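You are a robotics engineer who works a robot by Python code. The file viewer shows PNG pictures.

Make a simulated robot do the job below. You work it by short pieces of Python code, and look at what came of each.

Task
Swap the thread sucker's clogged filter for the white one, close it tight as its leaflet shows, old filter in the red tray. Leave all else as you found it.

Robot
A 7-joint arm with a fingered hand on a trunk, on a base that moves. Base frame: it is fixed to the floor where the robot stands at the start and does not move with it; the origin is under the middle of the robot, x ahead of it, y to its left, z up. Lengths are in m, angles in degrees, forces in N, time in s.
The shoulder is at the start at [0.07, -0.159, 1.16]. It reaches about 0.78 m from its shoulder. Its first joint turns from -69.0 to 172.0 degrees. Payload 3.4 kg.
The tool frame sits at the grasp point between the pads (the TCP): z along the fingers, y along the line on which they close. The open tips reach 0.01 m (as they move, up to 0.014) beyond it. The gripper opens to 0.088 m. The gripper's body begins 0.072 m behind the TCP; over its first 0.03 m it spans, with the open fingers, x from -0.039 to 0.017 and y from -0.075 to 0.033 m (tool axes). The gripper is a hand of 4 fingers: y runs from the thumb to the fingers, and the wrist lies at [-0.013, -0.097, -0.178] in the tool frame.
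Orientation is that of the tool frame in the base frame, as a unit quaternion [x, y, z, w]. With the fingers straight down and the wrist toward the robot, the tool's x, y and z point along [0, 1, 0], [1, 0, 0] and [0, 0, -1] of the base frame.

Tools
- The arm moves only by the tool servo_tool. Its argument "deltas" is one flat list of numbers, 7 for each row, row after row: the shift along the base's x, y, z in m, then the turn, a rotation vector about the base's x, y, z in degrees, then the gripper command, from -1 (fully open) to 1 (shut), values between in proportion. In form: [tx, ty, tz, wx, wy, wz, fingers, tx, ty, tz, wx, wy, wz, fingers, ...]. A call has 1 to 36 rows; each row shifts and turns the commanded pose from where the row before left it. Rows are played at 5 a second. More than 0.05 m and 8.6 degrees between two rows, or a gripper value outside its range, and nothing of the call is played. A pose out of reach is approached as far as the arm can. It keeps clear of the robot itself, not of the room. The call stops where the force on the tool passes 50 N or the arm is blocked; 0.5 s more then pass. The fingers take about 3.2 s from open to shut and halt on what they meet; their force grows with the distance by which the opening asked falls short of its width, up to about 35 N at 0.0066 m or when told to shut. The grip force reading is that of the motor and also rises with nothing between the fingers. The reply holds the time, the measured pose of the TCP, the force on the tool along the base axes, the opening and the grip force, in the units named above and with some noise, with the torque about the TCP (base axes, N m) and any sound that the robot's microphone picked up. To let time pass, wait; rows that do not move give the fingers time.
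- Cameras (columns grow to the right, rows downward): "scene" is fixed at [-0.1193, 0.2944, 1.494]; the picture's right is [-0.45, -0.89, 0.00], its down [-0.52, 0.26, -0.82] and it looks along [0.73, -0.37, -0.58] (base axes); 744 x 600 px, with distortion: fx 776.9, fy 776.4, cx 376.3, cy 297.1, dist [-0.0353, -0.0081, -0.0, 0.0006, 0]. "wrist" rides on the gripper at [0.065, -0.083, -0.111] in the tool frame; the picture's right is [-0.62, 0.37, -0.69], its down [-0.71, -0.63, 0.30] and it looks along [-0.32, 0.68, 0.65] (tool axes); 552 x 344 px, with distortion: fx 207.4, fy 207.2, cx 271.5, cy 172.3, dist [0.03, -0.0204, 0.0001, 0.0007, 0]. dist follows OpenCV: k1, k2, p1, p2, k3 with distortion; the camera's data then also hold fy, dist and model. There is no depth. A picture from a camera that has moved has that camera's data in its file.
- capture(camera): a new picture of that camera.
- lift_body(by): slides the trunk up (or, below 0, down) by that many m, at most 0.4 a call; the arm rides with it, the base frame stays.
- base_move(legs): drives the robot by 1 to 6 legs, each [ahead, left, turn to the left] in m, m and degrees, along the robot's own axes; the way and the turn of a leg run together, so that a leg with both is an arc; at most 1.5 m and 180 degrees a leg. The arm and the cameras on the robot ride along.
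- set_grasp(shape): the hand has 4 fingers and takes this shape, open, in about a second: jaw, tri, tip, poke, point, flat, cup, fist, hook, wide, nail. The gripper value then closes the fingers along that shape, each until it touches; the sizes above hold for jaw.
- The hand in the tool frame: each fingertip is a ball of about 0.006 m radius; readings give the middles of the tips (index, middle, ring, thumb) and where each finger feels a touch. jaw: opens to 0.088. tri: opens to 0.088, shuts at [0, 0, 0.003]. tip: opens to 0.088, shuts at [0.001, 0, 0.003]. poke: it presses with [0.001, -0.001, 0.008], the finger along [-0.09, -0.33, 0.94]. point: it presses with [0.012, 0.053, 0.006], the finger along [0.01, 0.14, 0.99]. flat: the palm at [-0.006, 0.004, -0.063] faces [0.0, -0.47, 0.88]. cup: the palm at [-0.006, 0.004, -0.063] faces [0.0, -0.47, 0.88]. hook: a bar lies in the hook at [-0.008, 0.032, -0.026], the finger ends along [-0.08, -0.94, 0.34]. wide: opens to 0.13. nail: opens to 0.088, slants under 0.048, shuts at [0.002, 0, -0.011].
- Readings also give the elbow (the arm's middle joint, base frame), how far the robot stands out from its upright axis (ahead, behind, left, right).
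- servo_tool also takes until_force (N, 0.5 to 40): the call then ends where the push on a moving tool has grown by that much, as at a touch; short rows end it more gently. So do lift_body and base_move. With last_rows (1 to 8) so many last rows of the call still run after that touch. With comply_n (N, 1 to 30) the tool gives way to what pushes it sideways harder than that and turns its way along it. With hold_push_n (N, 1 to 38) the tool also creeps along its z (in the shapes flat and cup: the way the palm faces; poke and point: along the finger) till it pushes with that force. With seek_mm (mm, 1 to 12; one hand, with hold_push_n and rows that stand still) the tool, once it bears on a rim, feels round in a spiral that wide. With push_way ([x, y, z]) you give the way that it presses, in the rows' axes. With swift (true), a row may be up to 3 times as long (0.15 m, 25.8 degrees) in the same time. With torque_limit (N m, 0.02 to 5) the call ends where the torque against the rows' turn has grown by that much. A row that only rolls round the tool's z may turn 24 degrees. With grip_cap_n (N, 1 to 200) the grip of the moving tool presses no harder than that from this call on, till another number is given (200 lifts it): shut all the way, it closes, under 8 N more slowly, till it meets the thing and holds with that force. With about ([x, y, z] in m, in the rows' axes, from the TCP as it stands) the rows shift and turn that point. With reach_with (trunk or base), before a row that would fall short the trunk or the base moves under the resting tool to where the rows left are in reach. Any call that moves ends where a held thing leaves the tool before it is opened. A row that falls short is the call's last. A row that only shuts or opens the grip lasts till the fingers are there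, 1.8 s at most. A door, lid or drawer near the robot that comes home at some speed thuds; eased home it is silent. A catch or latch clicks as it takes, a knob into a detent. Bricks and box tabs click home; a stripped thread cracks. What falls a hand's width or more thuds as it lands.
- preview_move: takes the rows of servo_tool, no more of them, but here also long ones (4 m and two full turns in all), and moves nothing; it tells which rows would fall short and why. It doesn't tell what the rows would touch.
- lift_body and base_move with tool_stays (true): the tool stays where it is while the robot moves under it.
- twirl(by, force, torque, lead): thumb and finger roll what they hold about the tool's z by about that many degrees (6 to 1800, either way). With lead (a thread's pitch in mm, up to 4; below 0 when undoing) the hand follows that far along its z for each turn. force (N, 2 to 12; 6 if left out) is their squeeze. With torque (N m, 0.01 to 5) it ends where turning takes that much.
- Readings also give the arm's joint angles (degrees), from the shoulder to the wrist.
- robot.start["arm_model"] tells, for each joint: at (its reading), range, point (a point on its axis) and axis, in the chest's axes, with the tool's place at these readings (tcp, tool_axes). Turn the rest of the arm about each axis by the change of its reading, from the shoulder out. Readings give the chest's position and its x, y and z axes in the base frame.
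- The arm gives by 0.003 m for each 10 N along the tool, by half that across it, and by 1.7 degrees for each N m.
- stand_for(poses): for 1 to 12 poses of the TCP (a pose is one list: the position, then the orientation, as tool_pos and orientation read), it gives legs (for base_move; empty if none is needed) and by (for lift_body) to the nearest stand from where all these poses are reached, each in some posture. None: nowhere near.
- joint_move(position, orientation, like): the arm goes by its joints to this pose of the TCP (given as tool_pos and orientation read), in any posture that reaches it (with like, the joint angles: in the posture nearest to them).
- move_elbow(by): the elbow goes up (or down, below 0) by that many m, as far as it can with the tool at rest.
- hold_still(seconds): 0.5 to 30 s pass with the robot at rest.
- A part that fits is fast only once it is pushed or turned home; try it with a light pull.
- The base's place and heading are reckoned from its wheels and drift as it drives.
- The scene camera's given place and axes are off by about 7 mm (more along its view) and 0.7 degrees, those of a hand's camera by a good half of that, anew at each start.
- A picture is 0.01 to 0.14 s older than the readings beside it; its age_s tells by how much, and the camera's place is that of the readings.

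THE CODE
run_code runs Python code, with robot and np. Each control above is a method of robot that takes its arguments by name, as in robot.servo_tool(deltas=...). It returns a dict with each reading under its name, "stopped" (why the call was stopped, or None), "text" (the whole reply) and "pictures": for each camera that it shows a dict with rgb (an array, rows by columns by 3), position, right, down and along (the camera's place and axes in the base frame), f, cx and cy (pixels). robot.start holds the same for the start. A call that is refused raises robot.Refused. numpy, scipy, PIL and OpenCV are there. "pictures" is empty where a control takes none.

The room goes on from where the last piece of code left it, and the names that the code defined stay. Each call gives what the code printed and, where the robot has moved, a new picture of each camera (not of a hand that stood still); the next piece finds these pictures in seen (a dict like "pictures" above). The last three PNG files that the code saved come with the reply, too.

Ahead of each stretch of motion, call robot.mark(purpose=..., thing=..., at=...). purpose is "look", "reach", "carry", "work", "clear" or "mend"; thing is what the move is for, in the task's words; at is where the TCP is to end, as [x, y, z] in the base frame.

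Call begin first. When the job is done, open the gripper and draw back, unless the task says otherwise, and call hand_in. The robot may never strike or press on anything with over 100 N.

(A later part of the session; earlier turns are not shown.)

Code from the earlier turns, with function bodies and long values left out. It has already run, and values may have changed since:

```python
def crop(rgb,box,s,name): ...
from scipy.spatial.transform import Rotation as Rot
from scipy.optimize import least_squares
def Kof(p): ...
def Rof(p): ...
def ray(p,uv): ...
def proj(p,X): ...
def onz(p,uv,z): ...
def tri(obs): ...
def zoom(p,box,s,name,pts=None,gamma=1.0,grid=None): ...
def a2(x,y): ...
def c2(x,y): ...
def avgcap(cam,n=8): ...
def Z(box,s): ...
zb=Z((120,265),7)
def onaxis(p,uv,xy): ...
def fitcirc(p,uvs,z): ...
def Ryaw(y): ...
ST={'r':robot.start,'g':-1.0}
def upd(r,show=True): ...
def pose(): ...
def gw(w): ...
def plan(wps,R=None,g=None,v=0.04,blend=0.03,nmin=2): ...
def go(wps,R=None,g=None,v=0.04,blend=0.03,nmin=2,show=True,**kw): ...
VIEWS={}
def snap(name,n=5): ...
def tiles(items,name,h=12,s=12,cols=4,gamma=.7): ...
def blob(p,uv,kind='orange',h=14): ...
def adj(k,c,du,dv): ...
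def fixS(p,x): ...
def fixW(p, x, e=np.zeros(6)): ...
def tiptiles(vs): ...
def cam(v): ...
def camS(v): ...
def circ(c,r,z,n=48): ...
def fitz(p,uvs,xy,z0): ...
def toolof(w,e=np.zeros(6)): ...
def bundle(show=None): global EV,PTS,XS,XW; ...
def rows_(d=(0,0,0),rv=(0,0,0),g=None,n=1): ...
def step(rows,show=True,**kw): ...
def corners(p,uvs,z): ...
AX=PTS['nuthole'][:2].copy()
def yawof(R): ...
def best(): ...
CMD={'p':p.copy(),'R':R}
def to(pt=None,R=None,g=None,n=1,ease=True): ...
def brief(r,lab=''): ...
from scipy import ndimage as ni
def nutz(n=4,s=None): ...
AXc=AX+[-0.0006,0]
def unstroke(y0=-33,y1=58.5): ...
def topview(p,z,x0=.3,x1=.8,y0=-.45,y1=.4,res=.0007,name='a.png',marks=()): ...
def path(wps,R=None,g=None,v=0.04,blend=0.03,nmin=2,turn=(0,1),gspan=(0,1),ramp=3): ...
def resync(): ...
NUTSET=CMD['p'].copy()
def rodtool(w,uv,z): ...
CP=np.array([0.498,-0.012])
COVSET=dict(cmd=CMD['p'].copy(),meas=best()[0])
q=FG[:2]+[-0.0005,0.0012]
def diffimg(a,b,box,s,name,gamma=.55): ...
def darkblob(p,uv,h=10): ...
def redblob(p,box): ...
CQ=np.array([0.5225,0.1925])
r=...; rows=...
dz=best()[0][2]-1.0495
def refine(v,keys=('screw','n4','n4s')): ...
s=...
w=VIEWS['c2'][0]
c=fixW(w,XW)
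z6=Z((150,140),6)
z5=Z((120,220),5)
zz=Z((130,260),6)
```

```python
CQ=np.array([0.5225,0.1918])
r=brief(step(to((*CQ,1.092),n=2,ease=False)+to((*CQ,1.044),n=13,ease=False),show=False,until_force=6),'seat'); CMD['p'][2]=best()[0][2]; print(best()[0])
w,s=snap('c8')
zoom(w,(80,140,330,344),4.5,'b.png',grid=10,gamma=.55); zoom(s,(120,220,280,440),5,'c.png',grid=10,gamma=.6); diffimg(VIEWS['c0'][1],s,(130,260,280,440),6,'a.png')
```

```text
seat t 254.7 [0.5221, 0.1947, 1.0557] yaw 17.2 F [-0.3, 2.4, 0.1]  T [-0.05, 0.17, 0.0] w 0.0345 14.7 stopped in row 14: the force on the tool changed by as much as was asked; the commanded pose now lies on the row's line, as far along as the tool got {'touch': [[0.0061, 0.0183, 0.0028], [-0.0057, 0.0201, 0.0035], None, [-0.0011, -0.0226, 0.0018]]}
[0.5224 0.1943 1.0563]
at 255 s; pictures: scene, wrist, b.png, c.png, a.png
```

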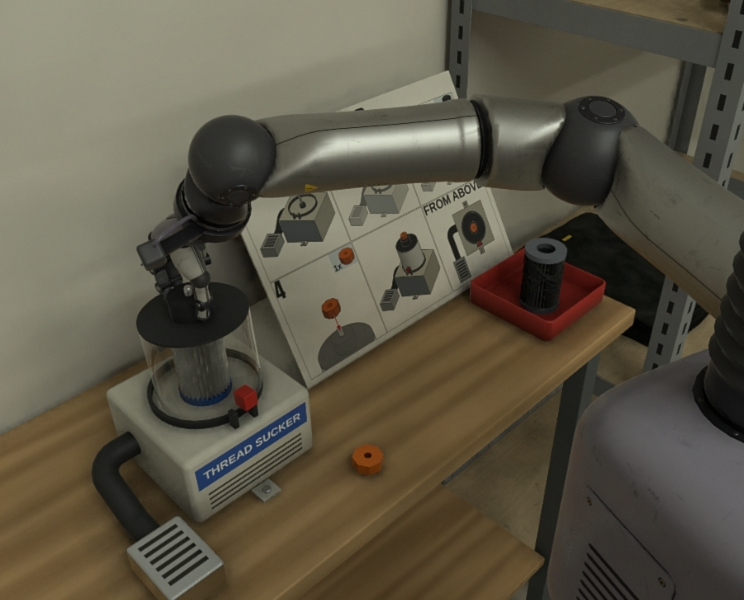

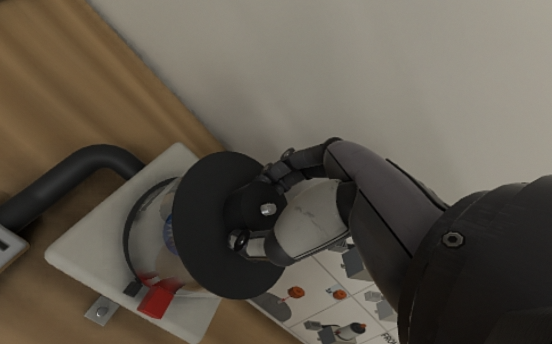

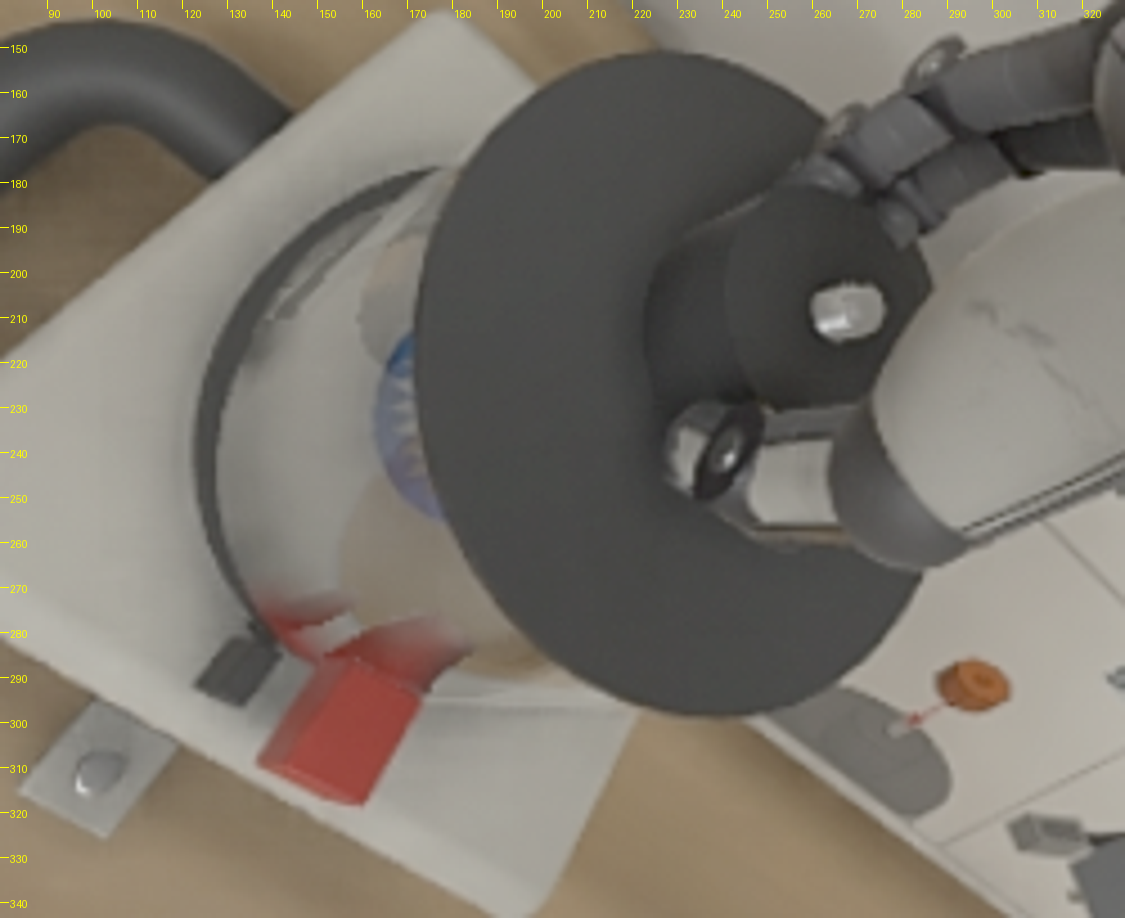

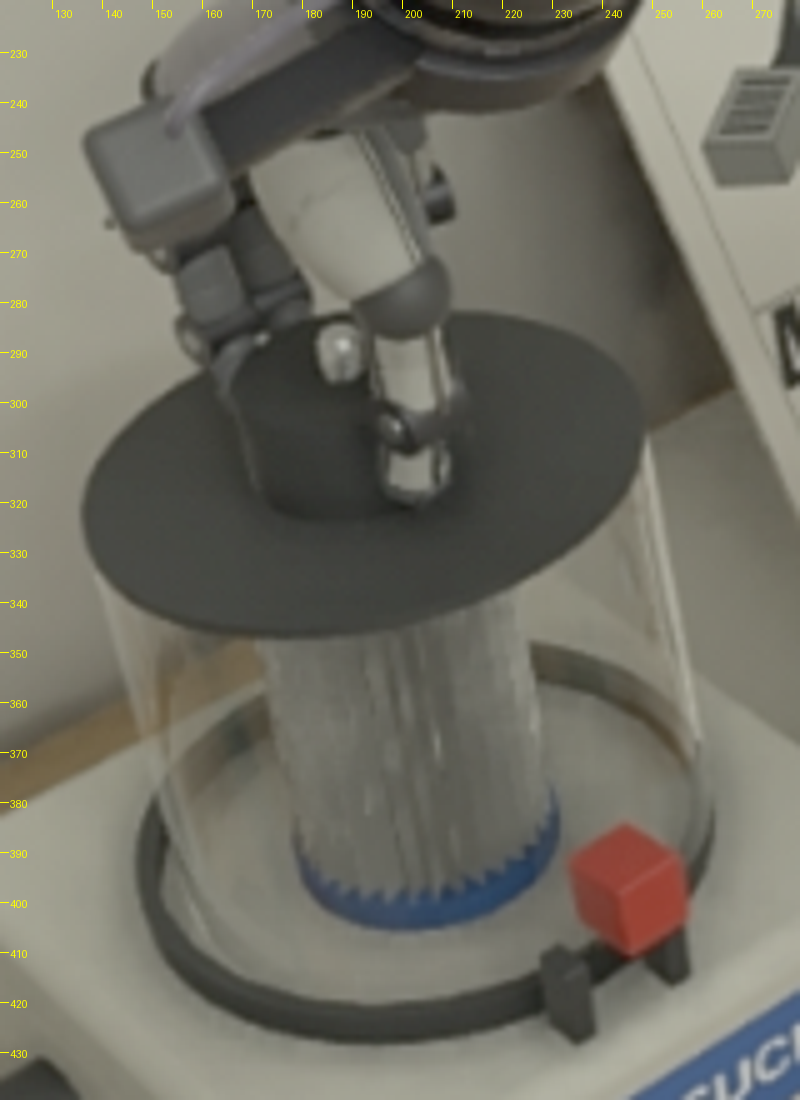

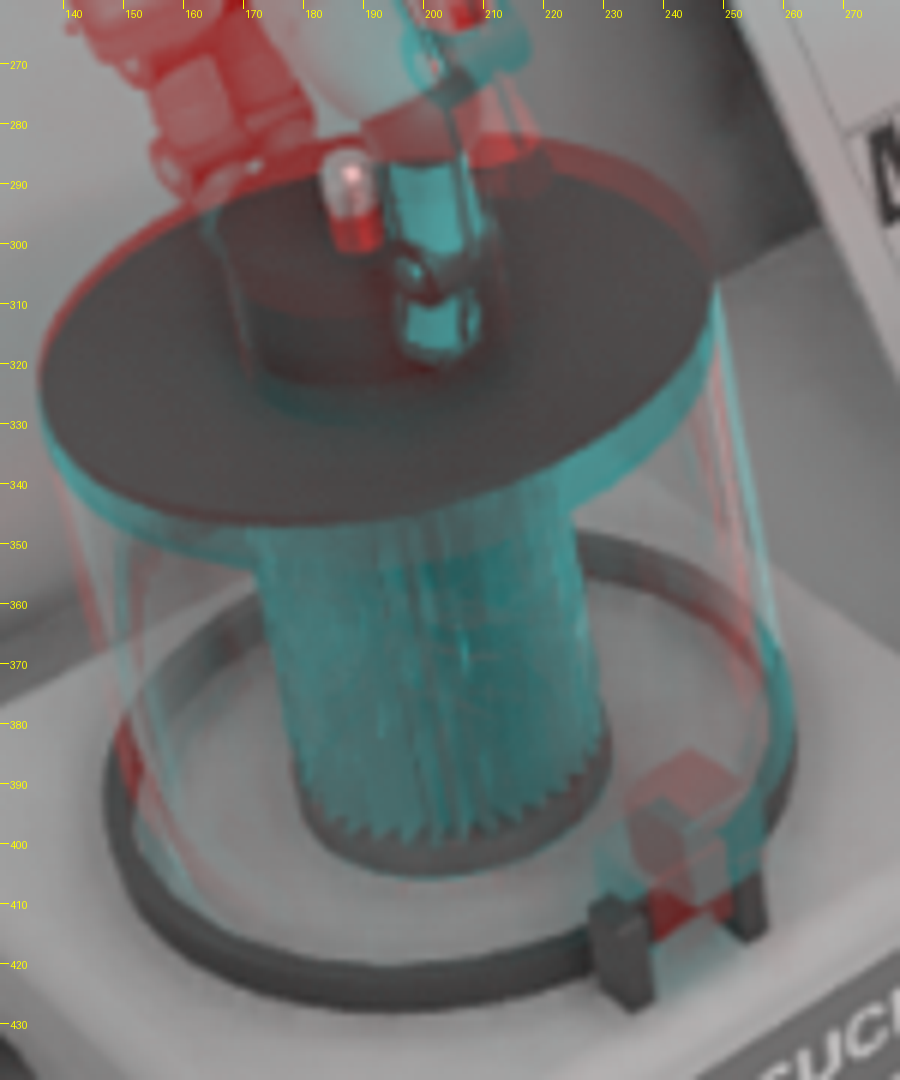

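```python
def tab3(v):
    w,s=VIEWS[v]; a=redblob(w,(120,283 if v=='c8' else 275,185,330)); b=redblob(s,(200,250,270,430) if v!='c4' else (410,400,445,440))
    X,e=tri([(fixW(w,XW),a[:2]),(cam('S'),b[:2])]); t,R=toolof(w)
    return X,e,a,b,R.inv().apply(X-t)
for v in('c1','c2','c3','c7','c8'): print(v,*tab3(v))
# pose of the lid disc from its outline in both cameras
def edgepts(p,c3,n,r,skip,span=5):
    n=np.array(n)/np.linalg.norm(n); e1=np.cross(n,[0,1,0]); e1/=np.linalg.norm(e1); e2=np.cross(n,e1)
    a=np.linspace(0,2*np.pi,90,endpoint=False); P=c3+r*(np.outer(np.cos(a),e1)+np.outer(np.sin(a),e2)); uv=proj(p,P)
    t=np.roll(uv,-1,0)-np.roll(uv,1,0); nn=np.c_[t[:,1],-t[:,0]]; nn/=np.linalg.norm(nn,axis=1)[:,None]; nn*=np.sign(((uv-uv.mean(0))*nn).sum(1))[:,None]
    g=p['rgb'].astype(float).max(2); out=[]; ss=np.arange(-span,span+.01,.25)
    for u,m in zip(uv,nn):
        if skip(u): continue
        pr=ni.map_coordinates(g,[u[1]+ss*m[1],u[0]+ss*m[0]],order=1); d=ni.gaussian_filter1d(pr,2,order=1); i=np.argmax(d)
        if 3<i<len(ss)-4 and pr[min(i+6,len(ss)-1)]-pr[max(i-6,0)]>20: out.append(u+ss[i]*m)
    return np.array(out)
def lidpose(v,z):
    w,s=VIEWS[v]; cw=fixW(w,XW); cs=fixS(s,XS); x=np.array([*AX,z,0,0,.0555])
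    for it in range(2):
        n=[x[3],x[4],1]
        ew=edgepts(cw,x[:3],n,x[5],lambda u:u[0]>258 and u[1]<272); es=edgepts(cs,x[:3],n,x[5],lambda u:150<u[0]<215 and u[1]<proj(cs,x[:3])[0][1])
        def f(x):
            n=np.array([x[3],x[4],1]); r=[]
            for c,E in((cw,ew),(cs,es)):
                for u in E:
                    o,d=ray(c,u); X=o+d*((x[:3]-o)@n)/(d@n); r.append(np.linalg.norm(X-x[:3])-x[5])
            return np.array(r)/.0004
        x=least_squares(f,x,loss='soft_l1',x_scale=.001).x
    return x[:3],np.degrees(x[3:5]),x[5]
for v,z in(('c1',1.0345),('c2',1.0345),('c7',1.083),('c8',1.041)): print(v,*lidpose(v,z))
```

```text
c1 [0.4651 0.1699 0.9548] [0.0002, 0.0002] [152.9731 293.1647 595.    ] [241.2079 405.0112 356.    ] [-0.0037 -0.0641  0.0936]
c2 [0.4652 0.1694 0.9547] [0.0002, 0.0002] [153.3371 293.9479 614.    ] [241.6156 404.815  346.    ] [-0.0045 -0.0644  0.0937]
c3 [0.4618 0.1688 1.1109] [0.0001, 0.0001] [154.3078 295.6406 562.    ] [224.5731 279.0189 424.    ] [-0.0055 -0.0651  0.0919]
c7 [0.4652 0.1695 1.0062] [0.0013, 0.0013] [155.8499 295.2495 513.    ] [234.7949 366.8608 395.    ] [-0.0051 -0.0641  0.0917]
c8 [0.4619 0.1646 0.9654] [0.0004, 0.0004] [158.2703 299.9186 688.    ] [245.8329 397.7506 389.    ] [-0.0102 -0.0659  0.092 ]
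c1 [0.5257 0.1918 1.0317] [-0.9874  0.5181] 0.05648675215319129
c2 [0.5254 0.1916 1.0318] [-1.0803  0.5236] 0.05643813771325686
c7 [0.5257 0.1914 1.0823] [-1.4259  1.0432] 0.05632500526587486
c8 [0.5236 0.1915 1.0404] [1.9687 2.2463] 0.05649349000826218
at 255 s; pictures: none, as the robot has not moved
```

```python
robot.mark(purpose='mend',thing="the thread sucker's cover",at=[0.523,0.194,1.049])
r=brief(step(to(CMD['p']+[0.0005,0,0.005],R=Rot.from_rotvec([1.2,-1.0,-1.0],degrees=True)*CMD['R'],n=2)+to(n=2),show=False),'ease')
w,s=snap('c9')
def tab3(v):
    w,s=VIEWS[v]; a=redblob(w,(120,278,185,330)); b=redblob(s,(200,250,270,430))
    X,e=tri([(fixW(w,XW),a[:2]),(cam('S'),b[:2])]); t,R=toolof(w)
    return X,e,a,b,R.inv().apply(X-t)
print(*tab3('c1')); print(*tab3('c9')); print(*lidpose('c9',1.044))
zoom(w,(80,140,330,344),4.5,'b.png',grid=10,gamma=.55); zoom(s,(120,220,280,440),5,'c.png',grid=10,gamma=.6)
```

```text
ease t 255.6 [0.522, 0.1957, 1.0619] yaw 16.3 F [-1.9, 0.3, -2.0] [-2.02, 0.66, -2.31] T [0.0, 0.06, 0.0] w 0.034 14.8  {'touch': [[0.0077, 0.0189, 0.0035], [-0.0068, 0.0207, 0.0022], None, [-0.0007, -0.0223, 0.0016]]}
[0.465  0.1697 0.955 ] [0.0004, 0.0004] [153.0934 293.6782 578.    ] [241.2079 405.0112 356.    ] [-0.0038 -0.0643  0.0933]
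[0.4647 0.1695 0.9672] [0.0005, 0.0005] [156.3746 297.6959 582.    ] [240.0904 396.2326 387.    ] [-0.0079 -0.0653  0.0927]
[0.5252 0.1916 1.0441] [-1.0949 -0.1927] 0.05654156226073557
at 256 s; pictures: scene, wrist, b.png, c.png
```

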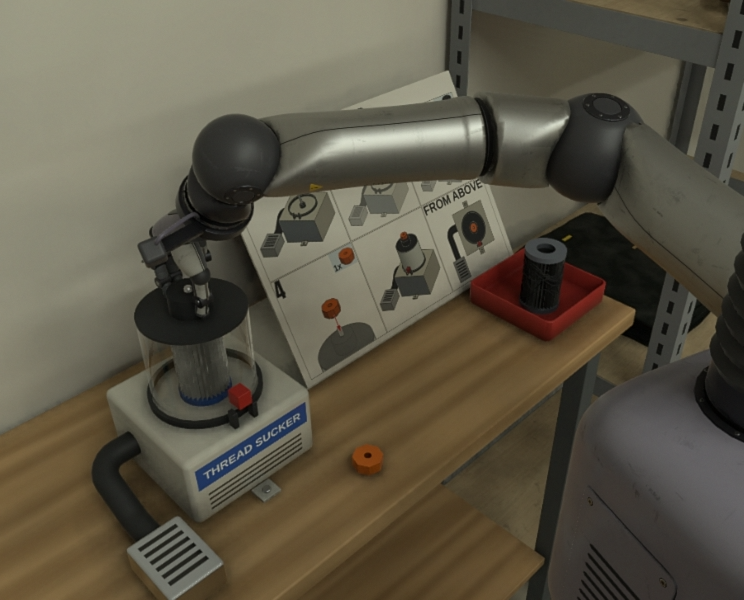

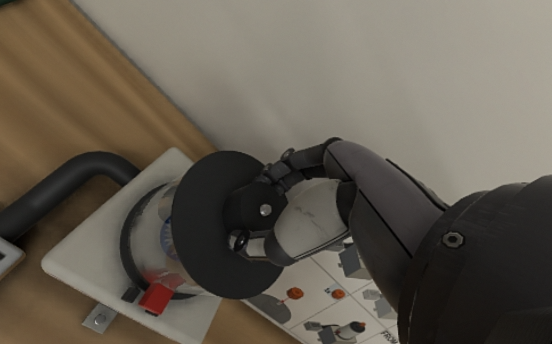

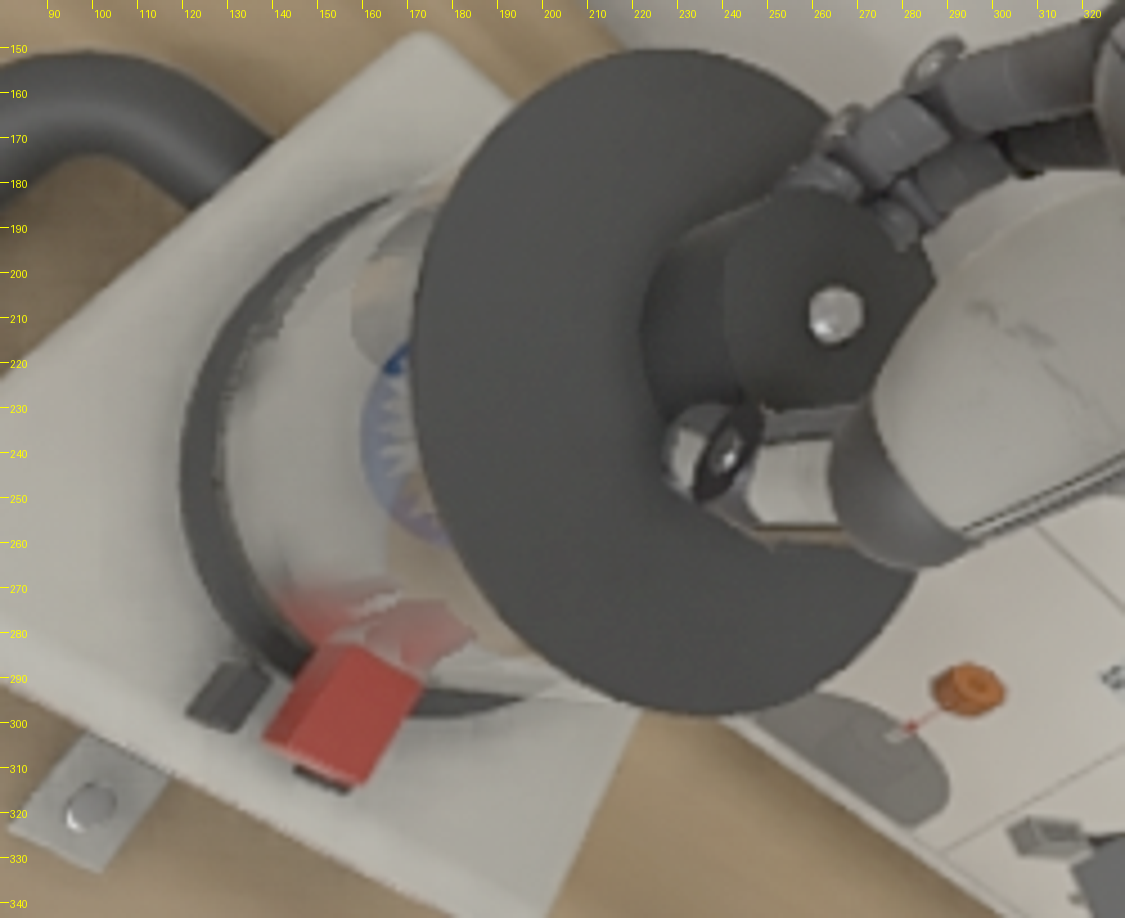

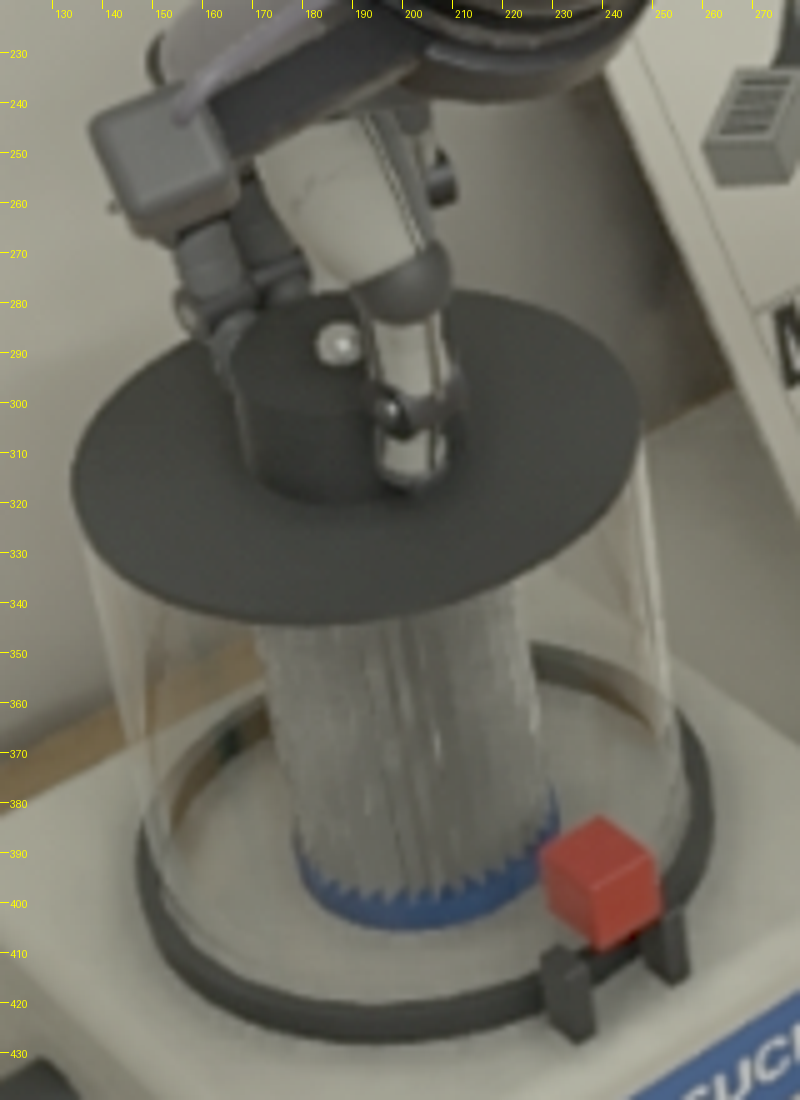

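```python
robot.mark(purpose='carry',thing="the thread sucker's cover",at=[0.523,0.195,1.049])
r=brief(step(to([CMD['p'][0]-0.0004,CMD['p'][1],1.043],R=Rot.from_rotvec([-.2,0,-0.5],degrees=True)*CMD['R'],n=8,ease=False),show=False,until_force=5),'seat'); CMD['p'][2]=best()[0][2]; print(best()[0])
w,s=snap('c10')
print(*tab3('c10')); print(*lidpose('c10',best()[0][2]-.017))
zoom(w,(80,140,330,344),4.5,'b.png',grid=10,gamma=.55); zoom(s,(120,220,280,440),5,'c.png',grid=10,gamma=.6); diffimg(VIEWS['c0'][1],s,(130,260,280,440),6,'a.png')
```

```text
seat t 257.8 [0.5228, 0.1951, 1.0478] yaw 15.7 F [0.7, 0.0, -0.3]  T [-0.04, 0.07, 0.0] w 0.0343 15.5 stopped in row 8: the force on the tool changed by as much as was asked; the commanded pose now lies on the row's line, as far along as the tool got {'touch': [[0.0064, 0.0186, 0.0025], [-0.0071, 0.0196, 0.0027], None, [-0.0008, -0.0218, 0.0023]]}
[0.5232 0.1943 1.0486]
[0.4644 0.1698 0.955 ] [0.0002, 0.0002] [156.2821 297.4641 599.    ] [241.5543 405.24   350.    ] [-0.0081 -0.0653  0.093 ]
[0.5247 0.1915 1.0325] [-1.193   0.4303] 0.05641325230187953
at 258 s; pictures: scene, wrist, b.png, c.png, a.png
```

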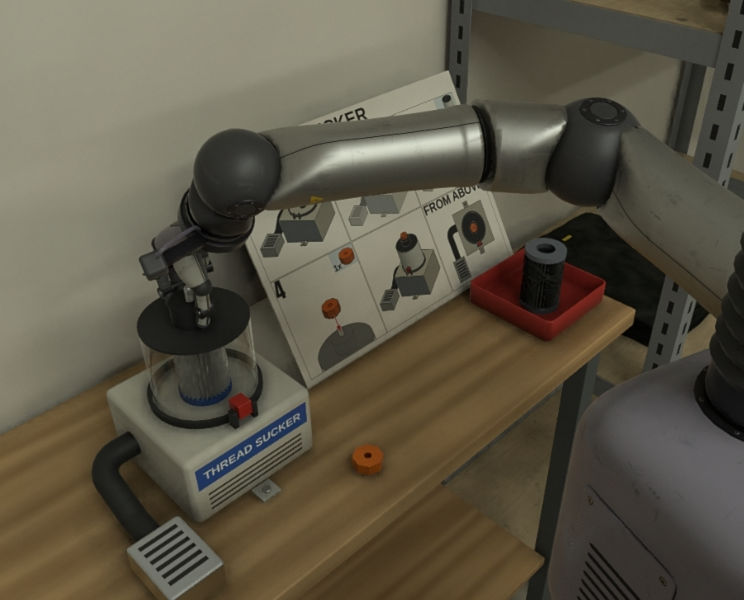

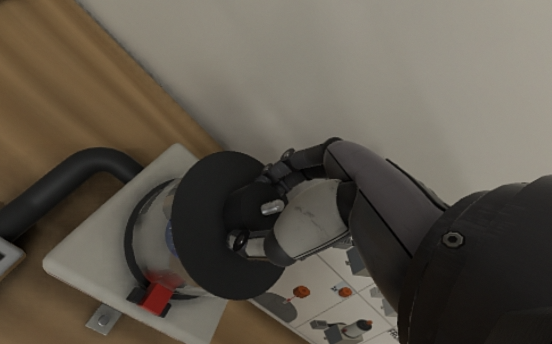

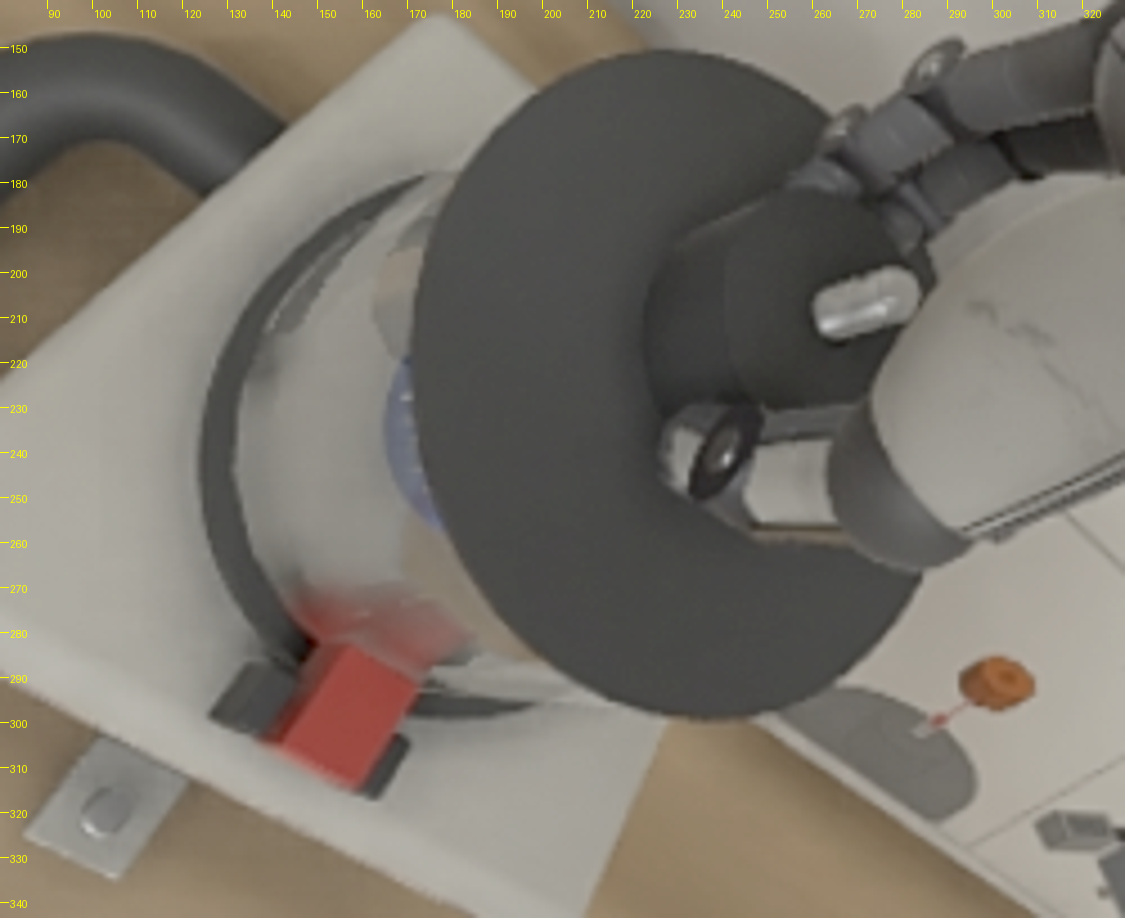

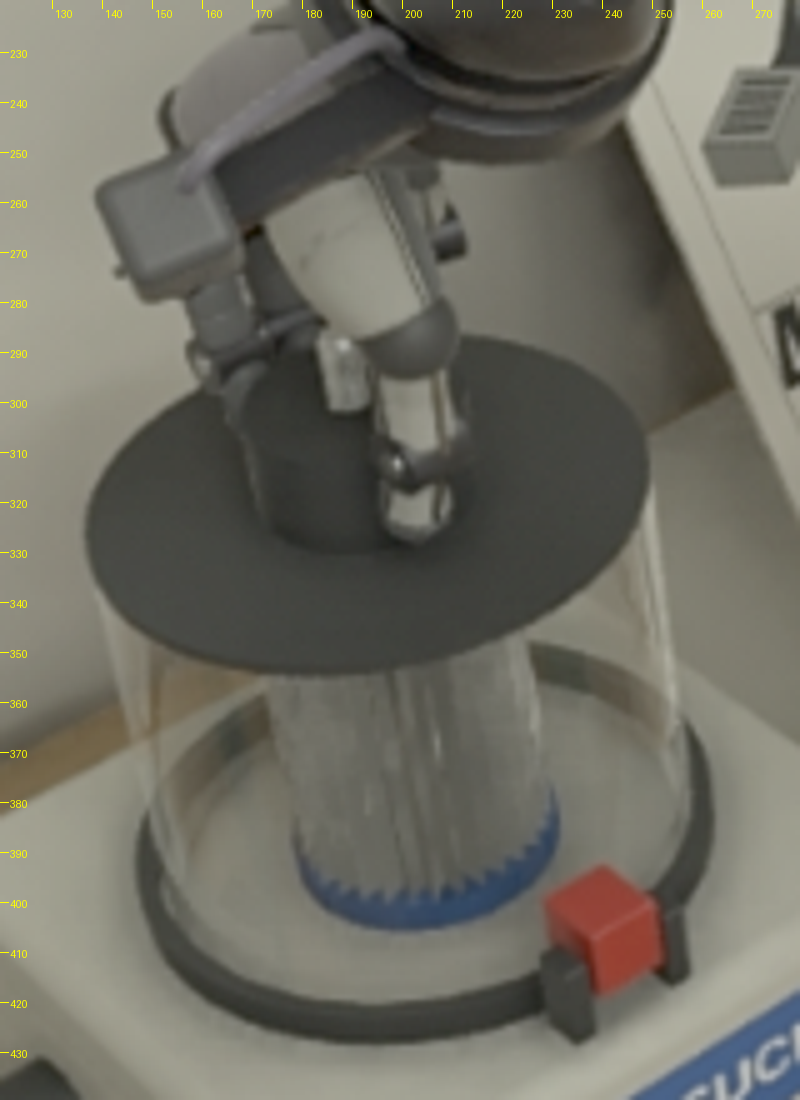

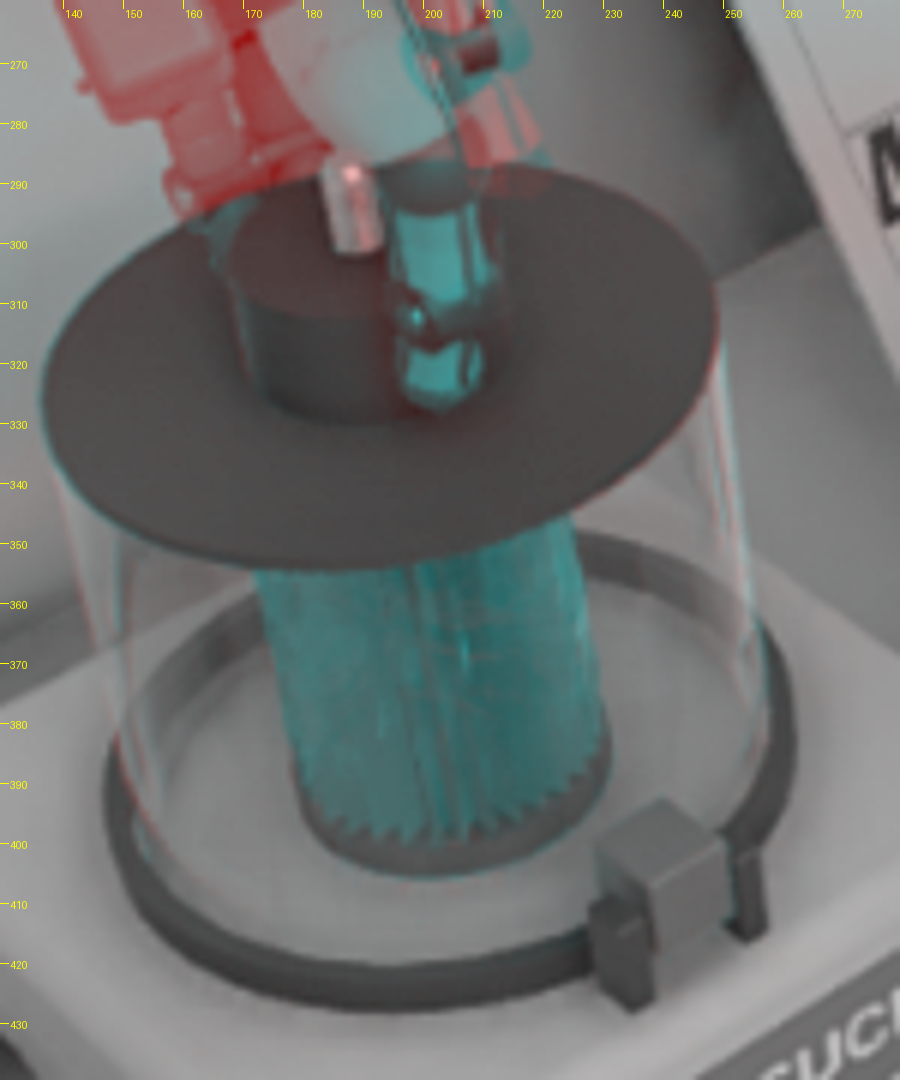

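```python
robot.mark(purpose='clear',thing="the thread sucker's cover",at=[0.523,0.194,1.105])
r=brief(step(to(g=gw(0.06)),show=False),'open')
CMD['p']=CMD['p']+[0,0.0022,0]
robot.mark(purpose='reach',thing="the thread sucker's orange nut",at=[0.419,0.0527,0.866])
rows=path([(*CMD['p'][:2],1.108),(0.435,0.075,1.09),(*NUTSET[:2],0.96),(*NUTSET[:2],0.90)],R=Ryaw(5),g=-1,blend=[0.02,0.05,0.04],turn=(0.12,0.85),ramp=4)
r=brief(step(rows,show=False),'over'); print(best()[0]-CMD['p'])
brief(upd(robot.set_grasp(shape='tip'),False),'tip'); ST['g']=-1; print(best()[0]-CMD['p'],(best()[1]*Ryaw(5).inv()).as_rotvec(degrees=True))
r=brief(step(path([(*NUTSET[:2],0.867)],g=gw(0.045),v=0.007),show=False),'down'); print(best()[0]-CMD['p'])
w,s=snap('m0')
for v in('nutfree','nutlow','nutset','m0'): print(v,darkblob(VIEWS[v][0],(259,209),8))
diffimg(VIEWS['nutset'][0],w,(170,150,330,290),7,'b.png')
```

```text
open t 259.1 [0.5223, 0.1962, 1.0482] yaw 15.7 F [0.6, -0.4, -0.4] [0.1, 0.27, 0.08] T [0.0, -0.02, 0.02] w 0.0598 0.0  {}
over t 263.1 [0.4192, 0.0519, 0.9007] yaw 5.4 F [0.4, -0.3, -0.5]  T [0.04, -0.01, -0.02] w 0.0818 0.0  {}
[ 0.0003 -0.0016  0.0009]
tip t 264.1 [0.4191, 0.0515, 0.9002] yaw 5.4 F [0.2, -0.6, 1.0]  T [0.01, -0.01, 0.04] w 0.0778 0.1  {}
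[ 0.0002 -0.0019  0.0005] [-0.0005  0.3417  0.435 ]
down t 266.4 [0.4188, 0.0524, 0.8676] yaw 5.4 F [0.6, 0.2, -0.9]  T [0.02, 0.0, 0.03] w 0.0423 0.1  {}
[ 0.0005 -0.0002 -0.    ]
nutfree [258.5892 209.8622]
nutlow [258.9413 209.5112]
nutset [259.1707 209.4979]
m0 [259.006  210.7736]
at 266 s; pictures: scene, wrist, b.png
```

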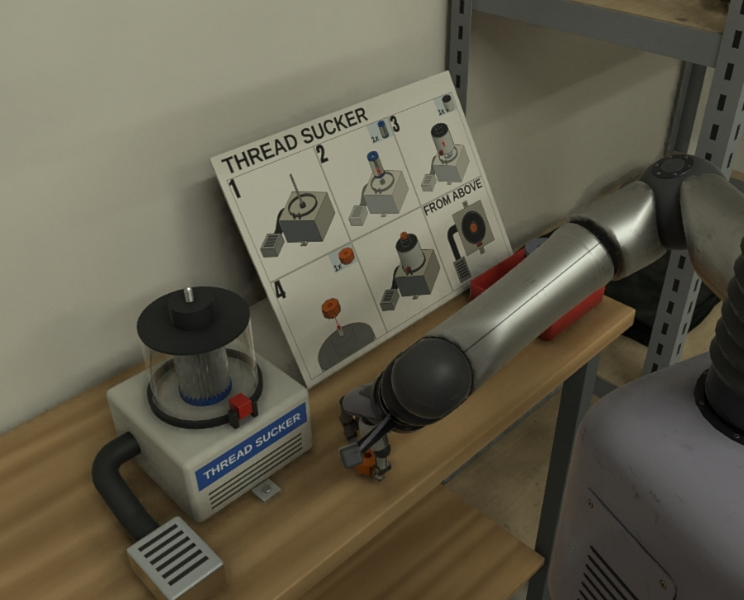

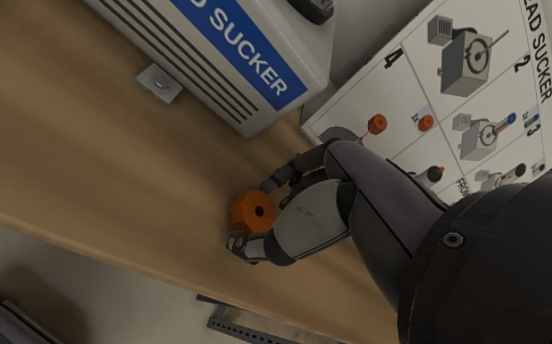

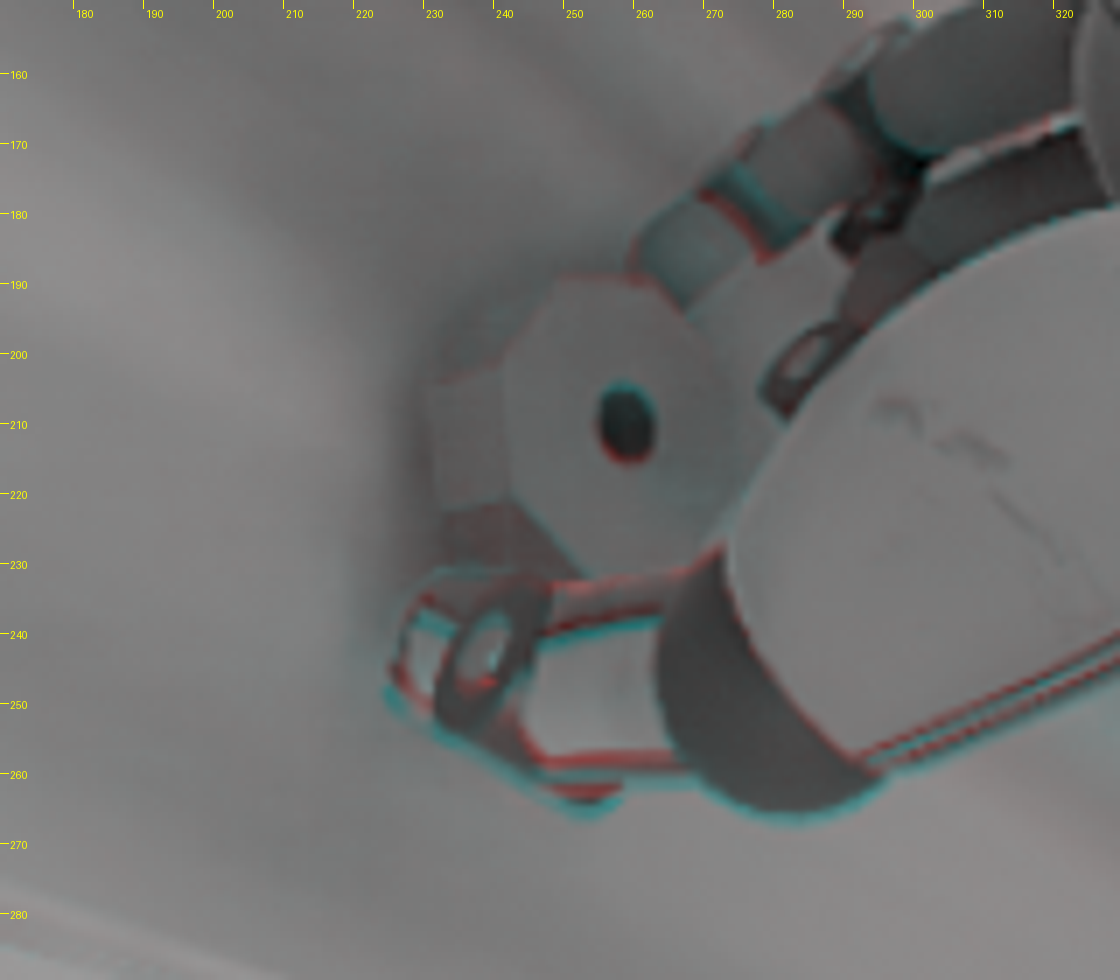

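```python
r=brief(step(to(g=gw(0.02))+to(n=2),show=False,grip_cap_n=8),'shut'); snap('m1')
CMD['R']=Rot.from_rotvec([0,.25,.35],degrees=True)*CMD['R']
if 0.022<r['width']<0.033:
    robot.mark(purpose='carry',thing="the thread sucker's orange nut",at=[0.523,0.1927,1.079])
    rows=path([(*NUTSET[:2],0.96),(0.435,0.075,1.105),(*AXc,1.108),(*AXc,1.092)],R=Ryaw(57),blend=[0.04,0.05,0.012],turn=(0.15,0.92),ramp=5)
    pv=robot.preview_move(deltas=rows)['text']; print(pv[:120])
    assert 'every row' in pv
    r=brief(step(rows+to(n=1),show=False),'carry'); print(best()[0]-CMD['p'],best()[1].apply([0,0,1]))
w,s=snap('m2')
print(darkblob(VIEWS['m1'][0],(259,210),8),darkblob(w,(259,210),8))
zoom(s,(130,220,270,340),7,'c.png',grid=10,gamma=.6,pts=proj(cam('S'),[[*AX,z] for z in np.arange(1.06,1.105,.005)])); diffimg(VIEWS['m0'][0],w,(170,150,330,290),7,'b.png')
```

```text
shut t 268.2 [0.4187, 0.0523, 0.8677] yaw 5.4 F [-0.2, 0.1, 0.6] [-0.18, 0.08, 0.08] T [0.0, -0.01, 0.0] w 0.0266 8.4  {'touch': [[0.0012, 0.0147, 0.0026], None, None, [-0.0007, -0.0154, 0.0017]]}
every row is in reach
fingertips at the last pose, as now bent (base frame): [[0.533, 0.209, 1.089], [0.528, 0.186, 1.13
carry t 271.5 [0.5253, 0.1923, 1.0905] yaw 57.0 F [-0.1, -0.2, -1.0]  T [0.02, -0.01, -0.01] w 0.0262 7.7  {'touch': [[-0.0001, 0.0152, 0.0031], None, None, [-0.001, -0.0158, 0.002]]}
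[ 0.003  -0.0003 -0.0014] [ 0.0019  0.0045 -1.    ]
[258.4359 211.3593] [258.5938 211.7752]
at 272 s; pictures: scene, wrist, c.png, b.png
```

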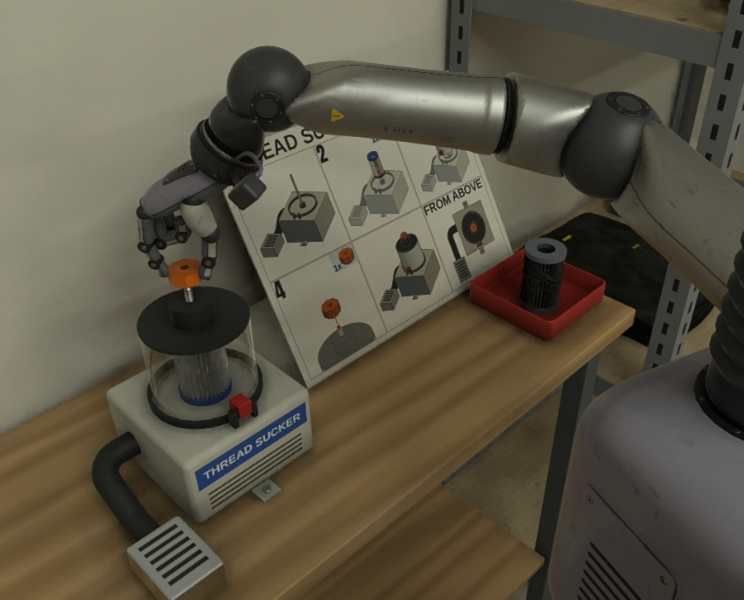

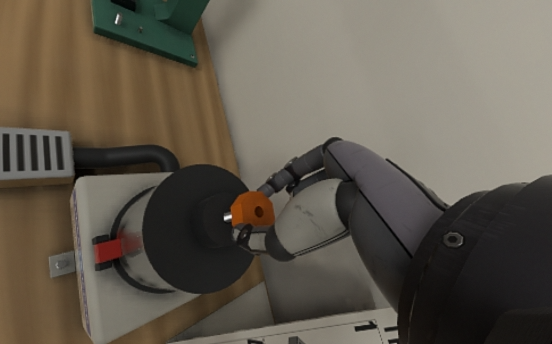

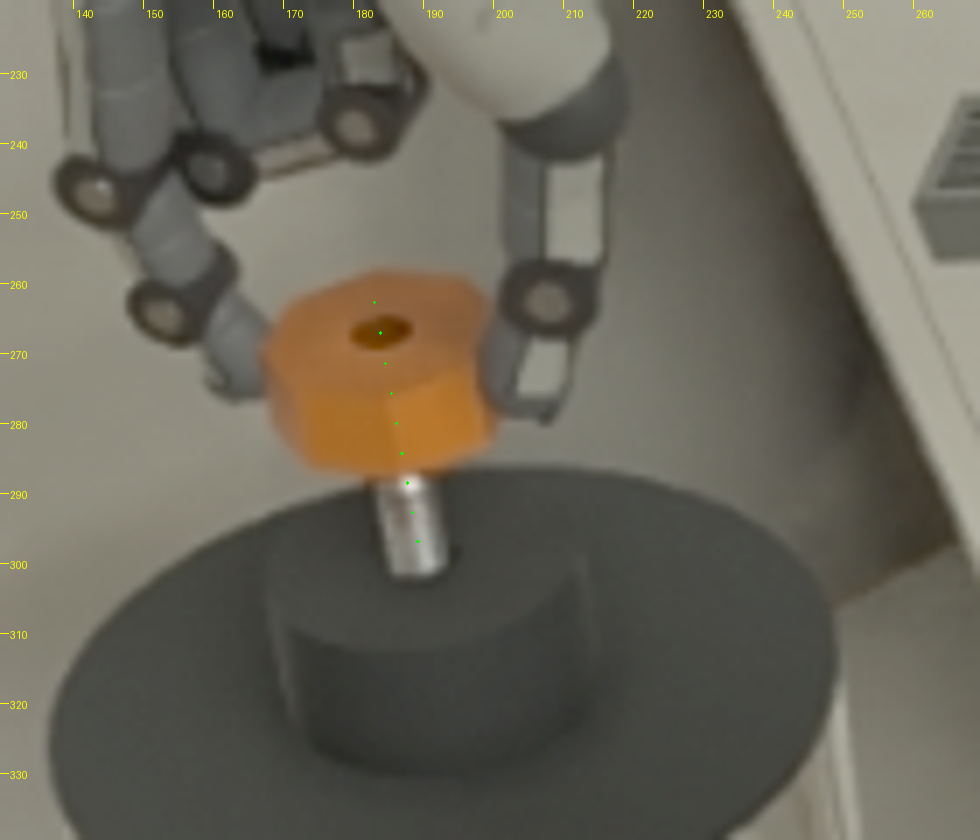

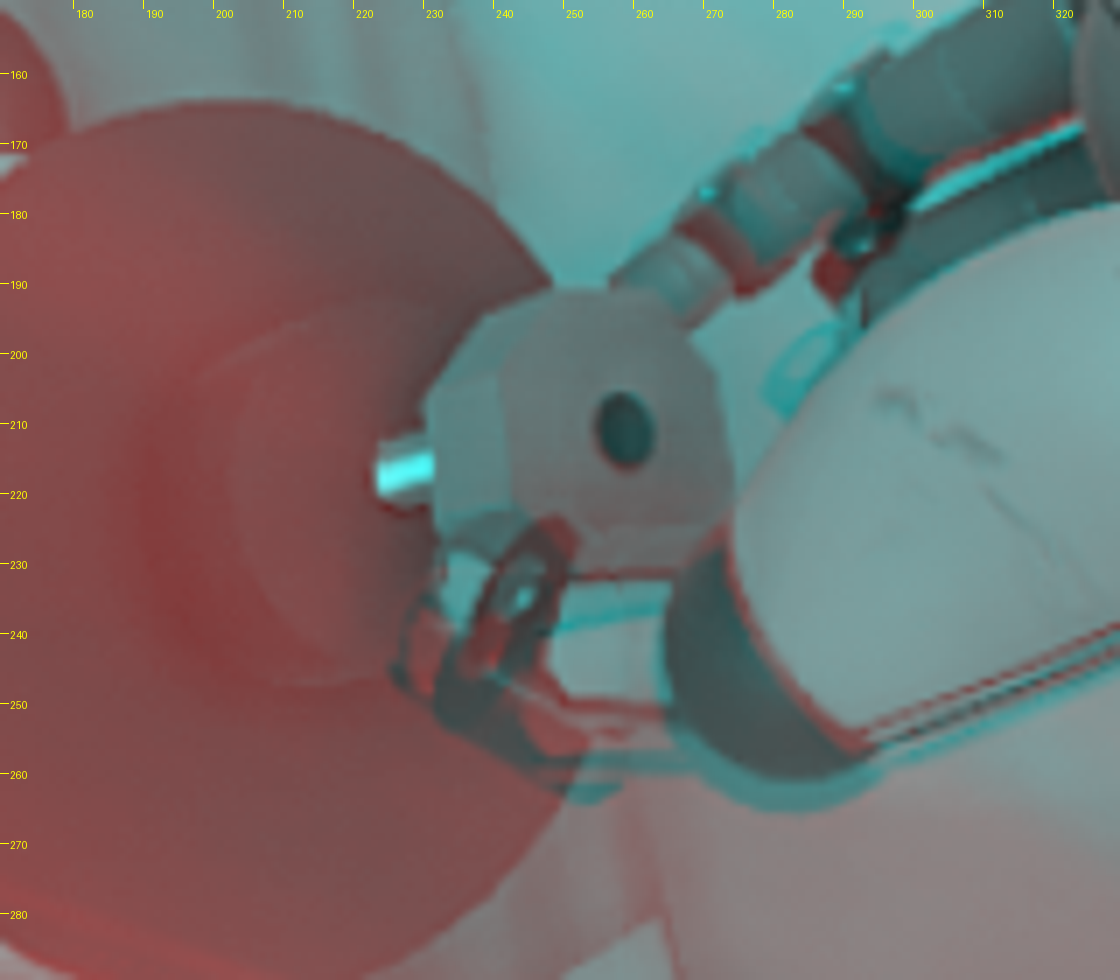

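```python
def nutoff(v):
    w,s=VIEWS[v]; cw=fixW(w,XW); cs=cam('S')
    uw=darkblob(w,(259,211),8); t=toolof(w)[0]; us=darkblob(s,proj(cs,[*AX,t[2]+.003])[0],5); us=darkblob(s,us,5)
    return uw,us,tri([(cw,uw),(cs,us)]),t,w['tcp']
for v in('v6','nutfree','m2'): print(v,*nutoff(v))
w=VIEWS['m2'][0]; cw=fixW(w,XW)
zoom(w,(205,180,285,245),14,'b.png',grid=5,gamma=.6,pts=np.r_[proj(cw,[[*AX,z] for z in np.arange(1.0595,1.1,.0025)]),proj(cw,circ(AX,.004,1.0595,16))])
print(*lidpose('m2',1.0345)); print(*lidpose('nutfree',1.0345)); print(*lidpose('v6',1.0345))
```

```text
v6 [256.7454 209.3614] [186.913  283.1571] (array([0.522 , 0.1923, 1.0768]), [0.0003, 0.0003]) [0.5228 0.1922 1.0746] [0.5237 0.1927 1.0731]
nutfree [258.478  209.8112] [185.7527 276.4887] (array([0.5235, 0.1921, 1.0838]), [0.0002, 0.0002]) [0.5227 0.1923 1.0816] [0.5234 0.1924 1.0814]
m2 [258.6408 211.8381] [184.3206 266.8251] (array([0.5284, 0.1909, 1.0915]), [0.0004, 0.0004]) [0.5262 0.192  1.0906] [0.5253 0.1923 1.0905]
[0.5239 0.192  1.0329] [-1.2176  0.1997] 0.05628335631887694
[0.5229 0.1928 1.0338] [-1.4702  0.225 ] 0.05606489117246112
[0.5224 0.1927 1.0341] [-1.3448  0.3049] 0.056128916150445386
at 272 s; pictures: b.png
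```

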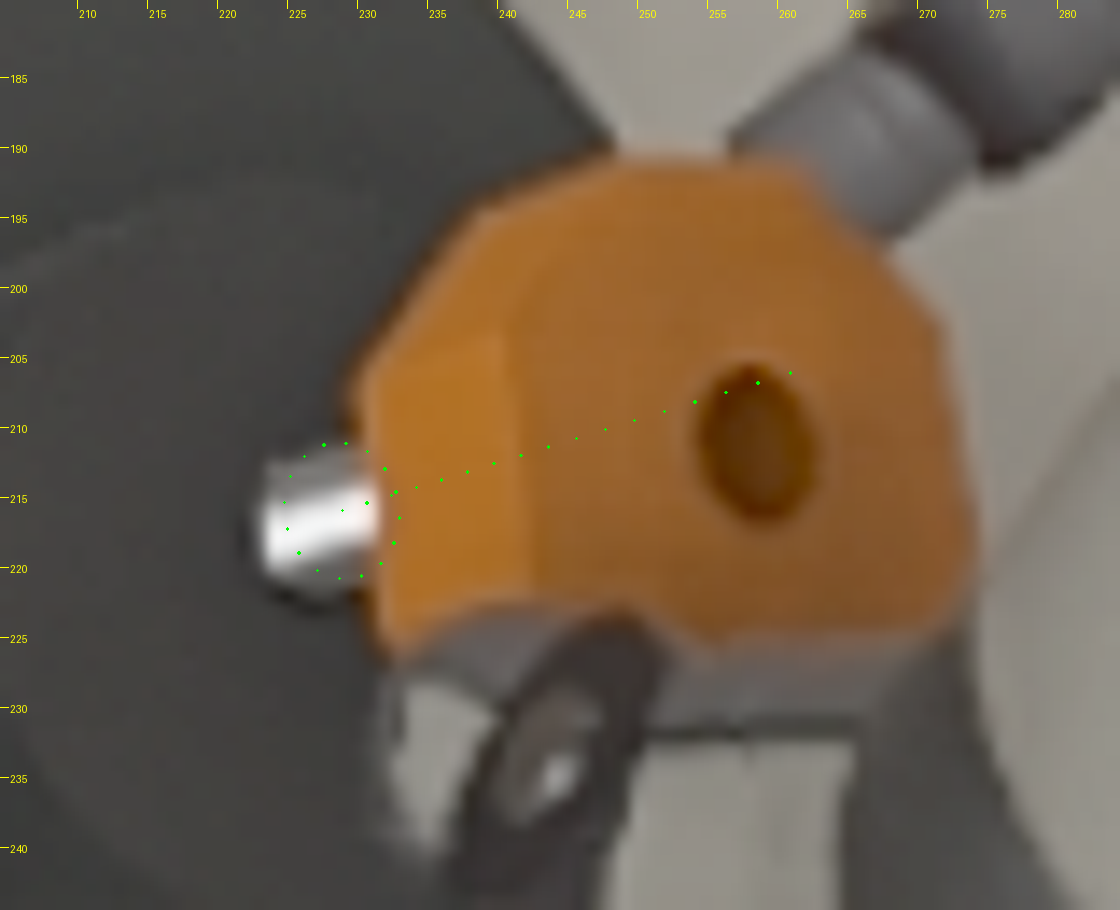

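```python
r=brief(step(to(CMD['p']+[-0.0042,0.0012,-0.002],n=2)+to(n=1),show=False),'align')
w,s=snap('m3'); print(*nutoff('m3')); cw=fixW(w,XW); print(*lidpose('m3',1.0345),CMD['p'])
zoom(w,(205,180,285,245),14,'b.png',grid=5,gamma=.6,pts=np.r_[proj(cw,[[*AX,z] for z in np.arange(1.0595,1.1,.0025)]),proj(cw,circ(AX,.004,1.0595,16))])
zoom(s,(150,240,230,320),12,'c.png',grid=10,gamma=.6,pts=proj(cam('S'),[[*AX,z] for z in np.arange(1.06,1.105,.005)]))
```

```text
align t 272.3 [0.5205, 0.1944, 1.0895] yaw 57.0 F [0.0, -0.2, 0.3]  T [0.02, 0.0, 0.04] w 0.0262 8.4  {'touch': [[-0.0002, 0.015, 0.0028], None, None, [-0.0002, -0.0156, 0.0024]]}
[258.6375 211.8445] [184.8704 270.967 ] (array([0.5227, 0.1923, 1.0908]), [0.0, 0.0]) [0.5202 0.1935 1.0907] [0.5205 0.1944 1.0895]
[0.5232 0.1922 1.0335] [-1.1059  0.1446] 0.056417479609781176 [0.5185 0.1937 1.09  ]
at 272 s; pictures: scene, wrist, b.png, c.png
```

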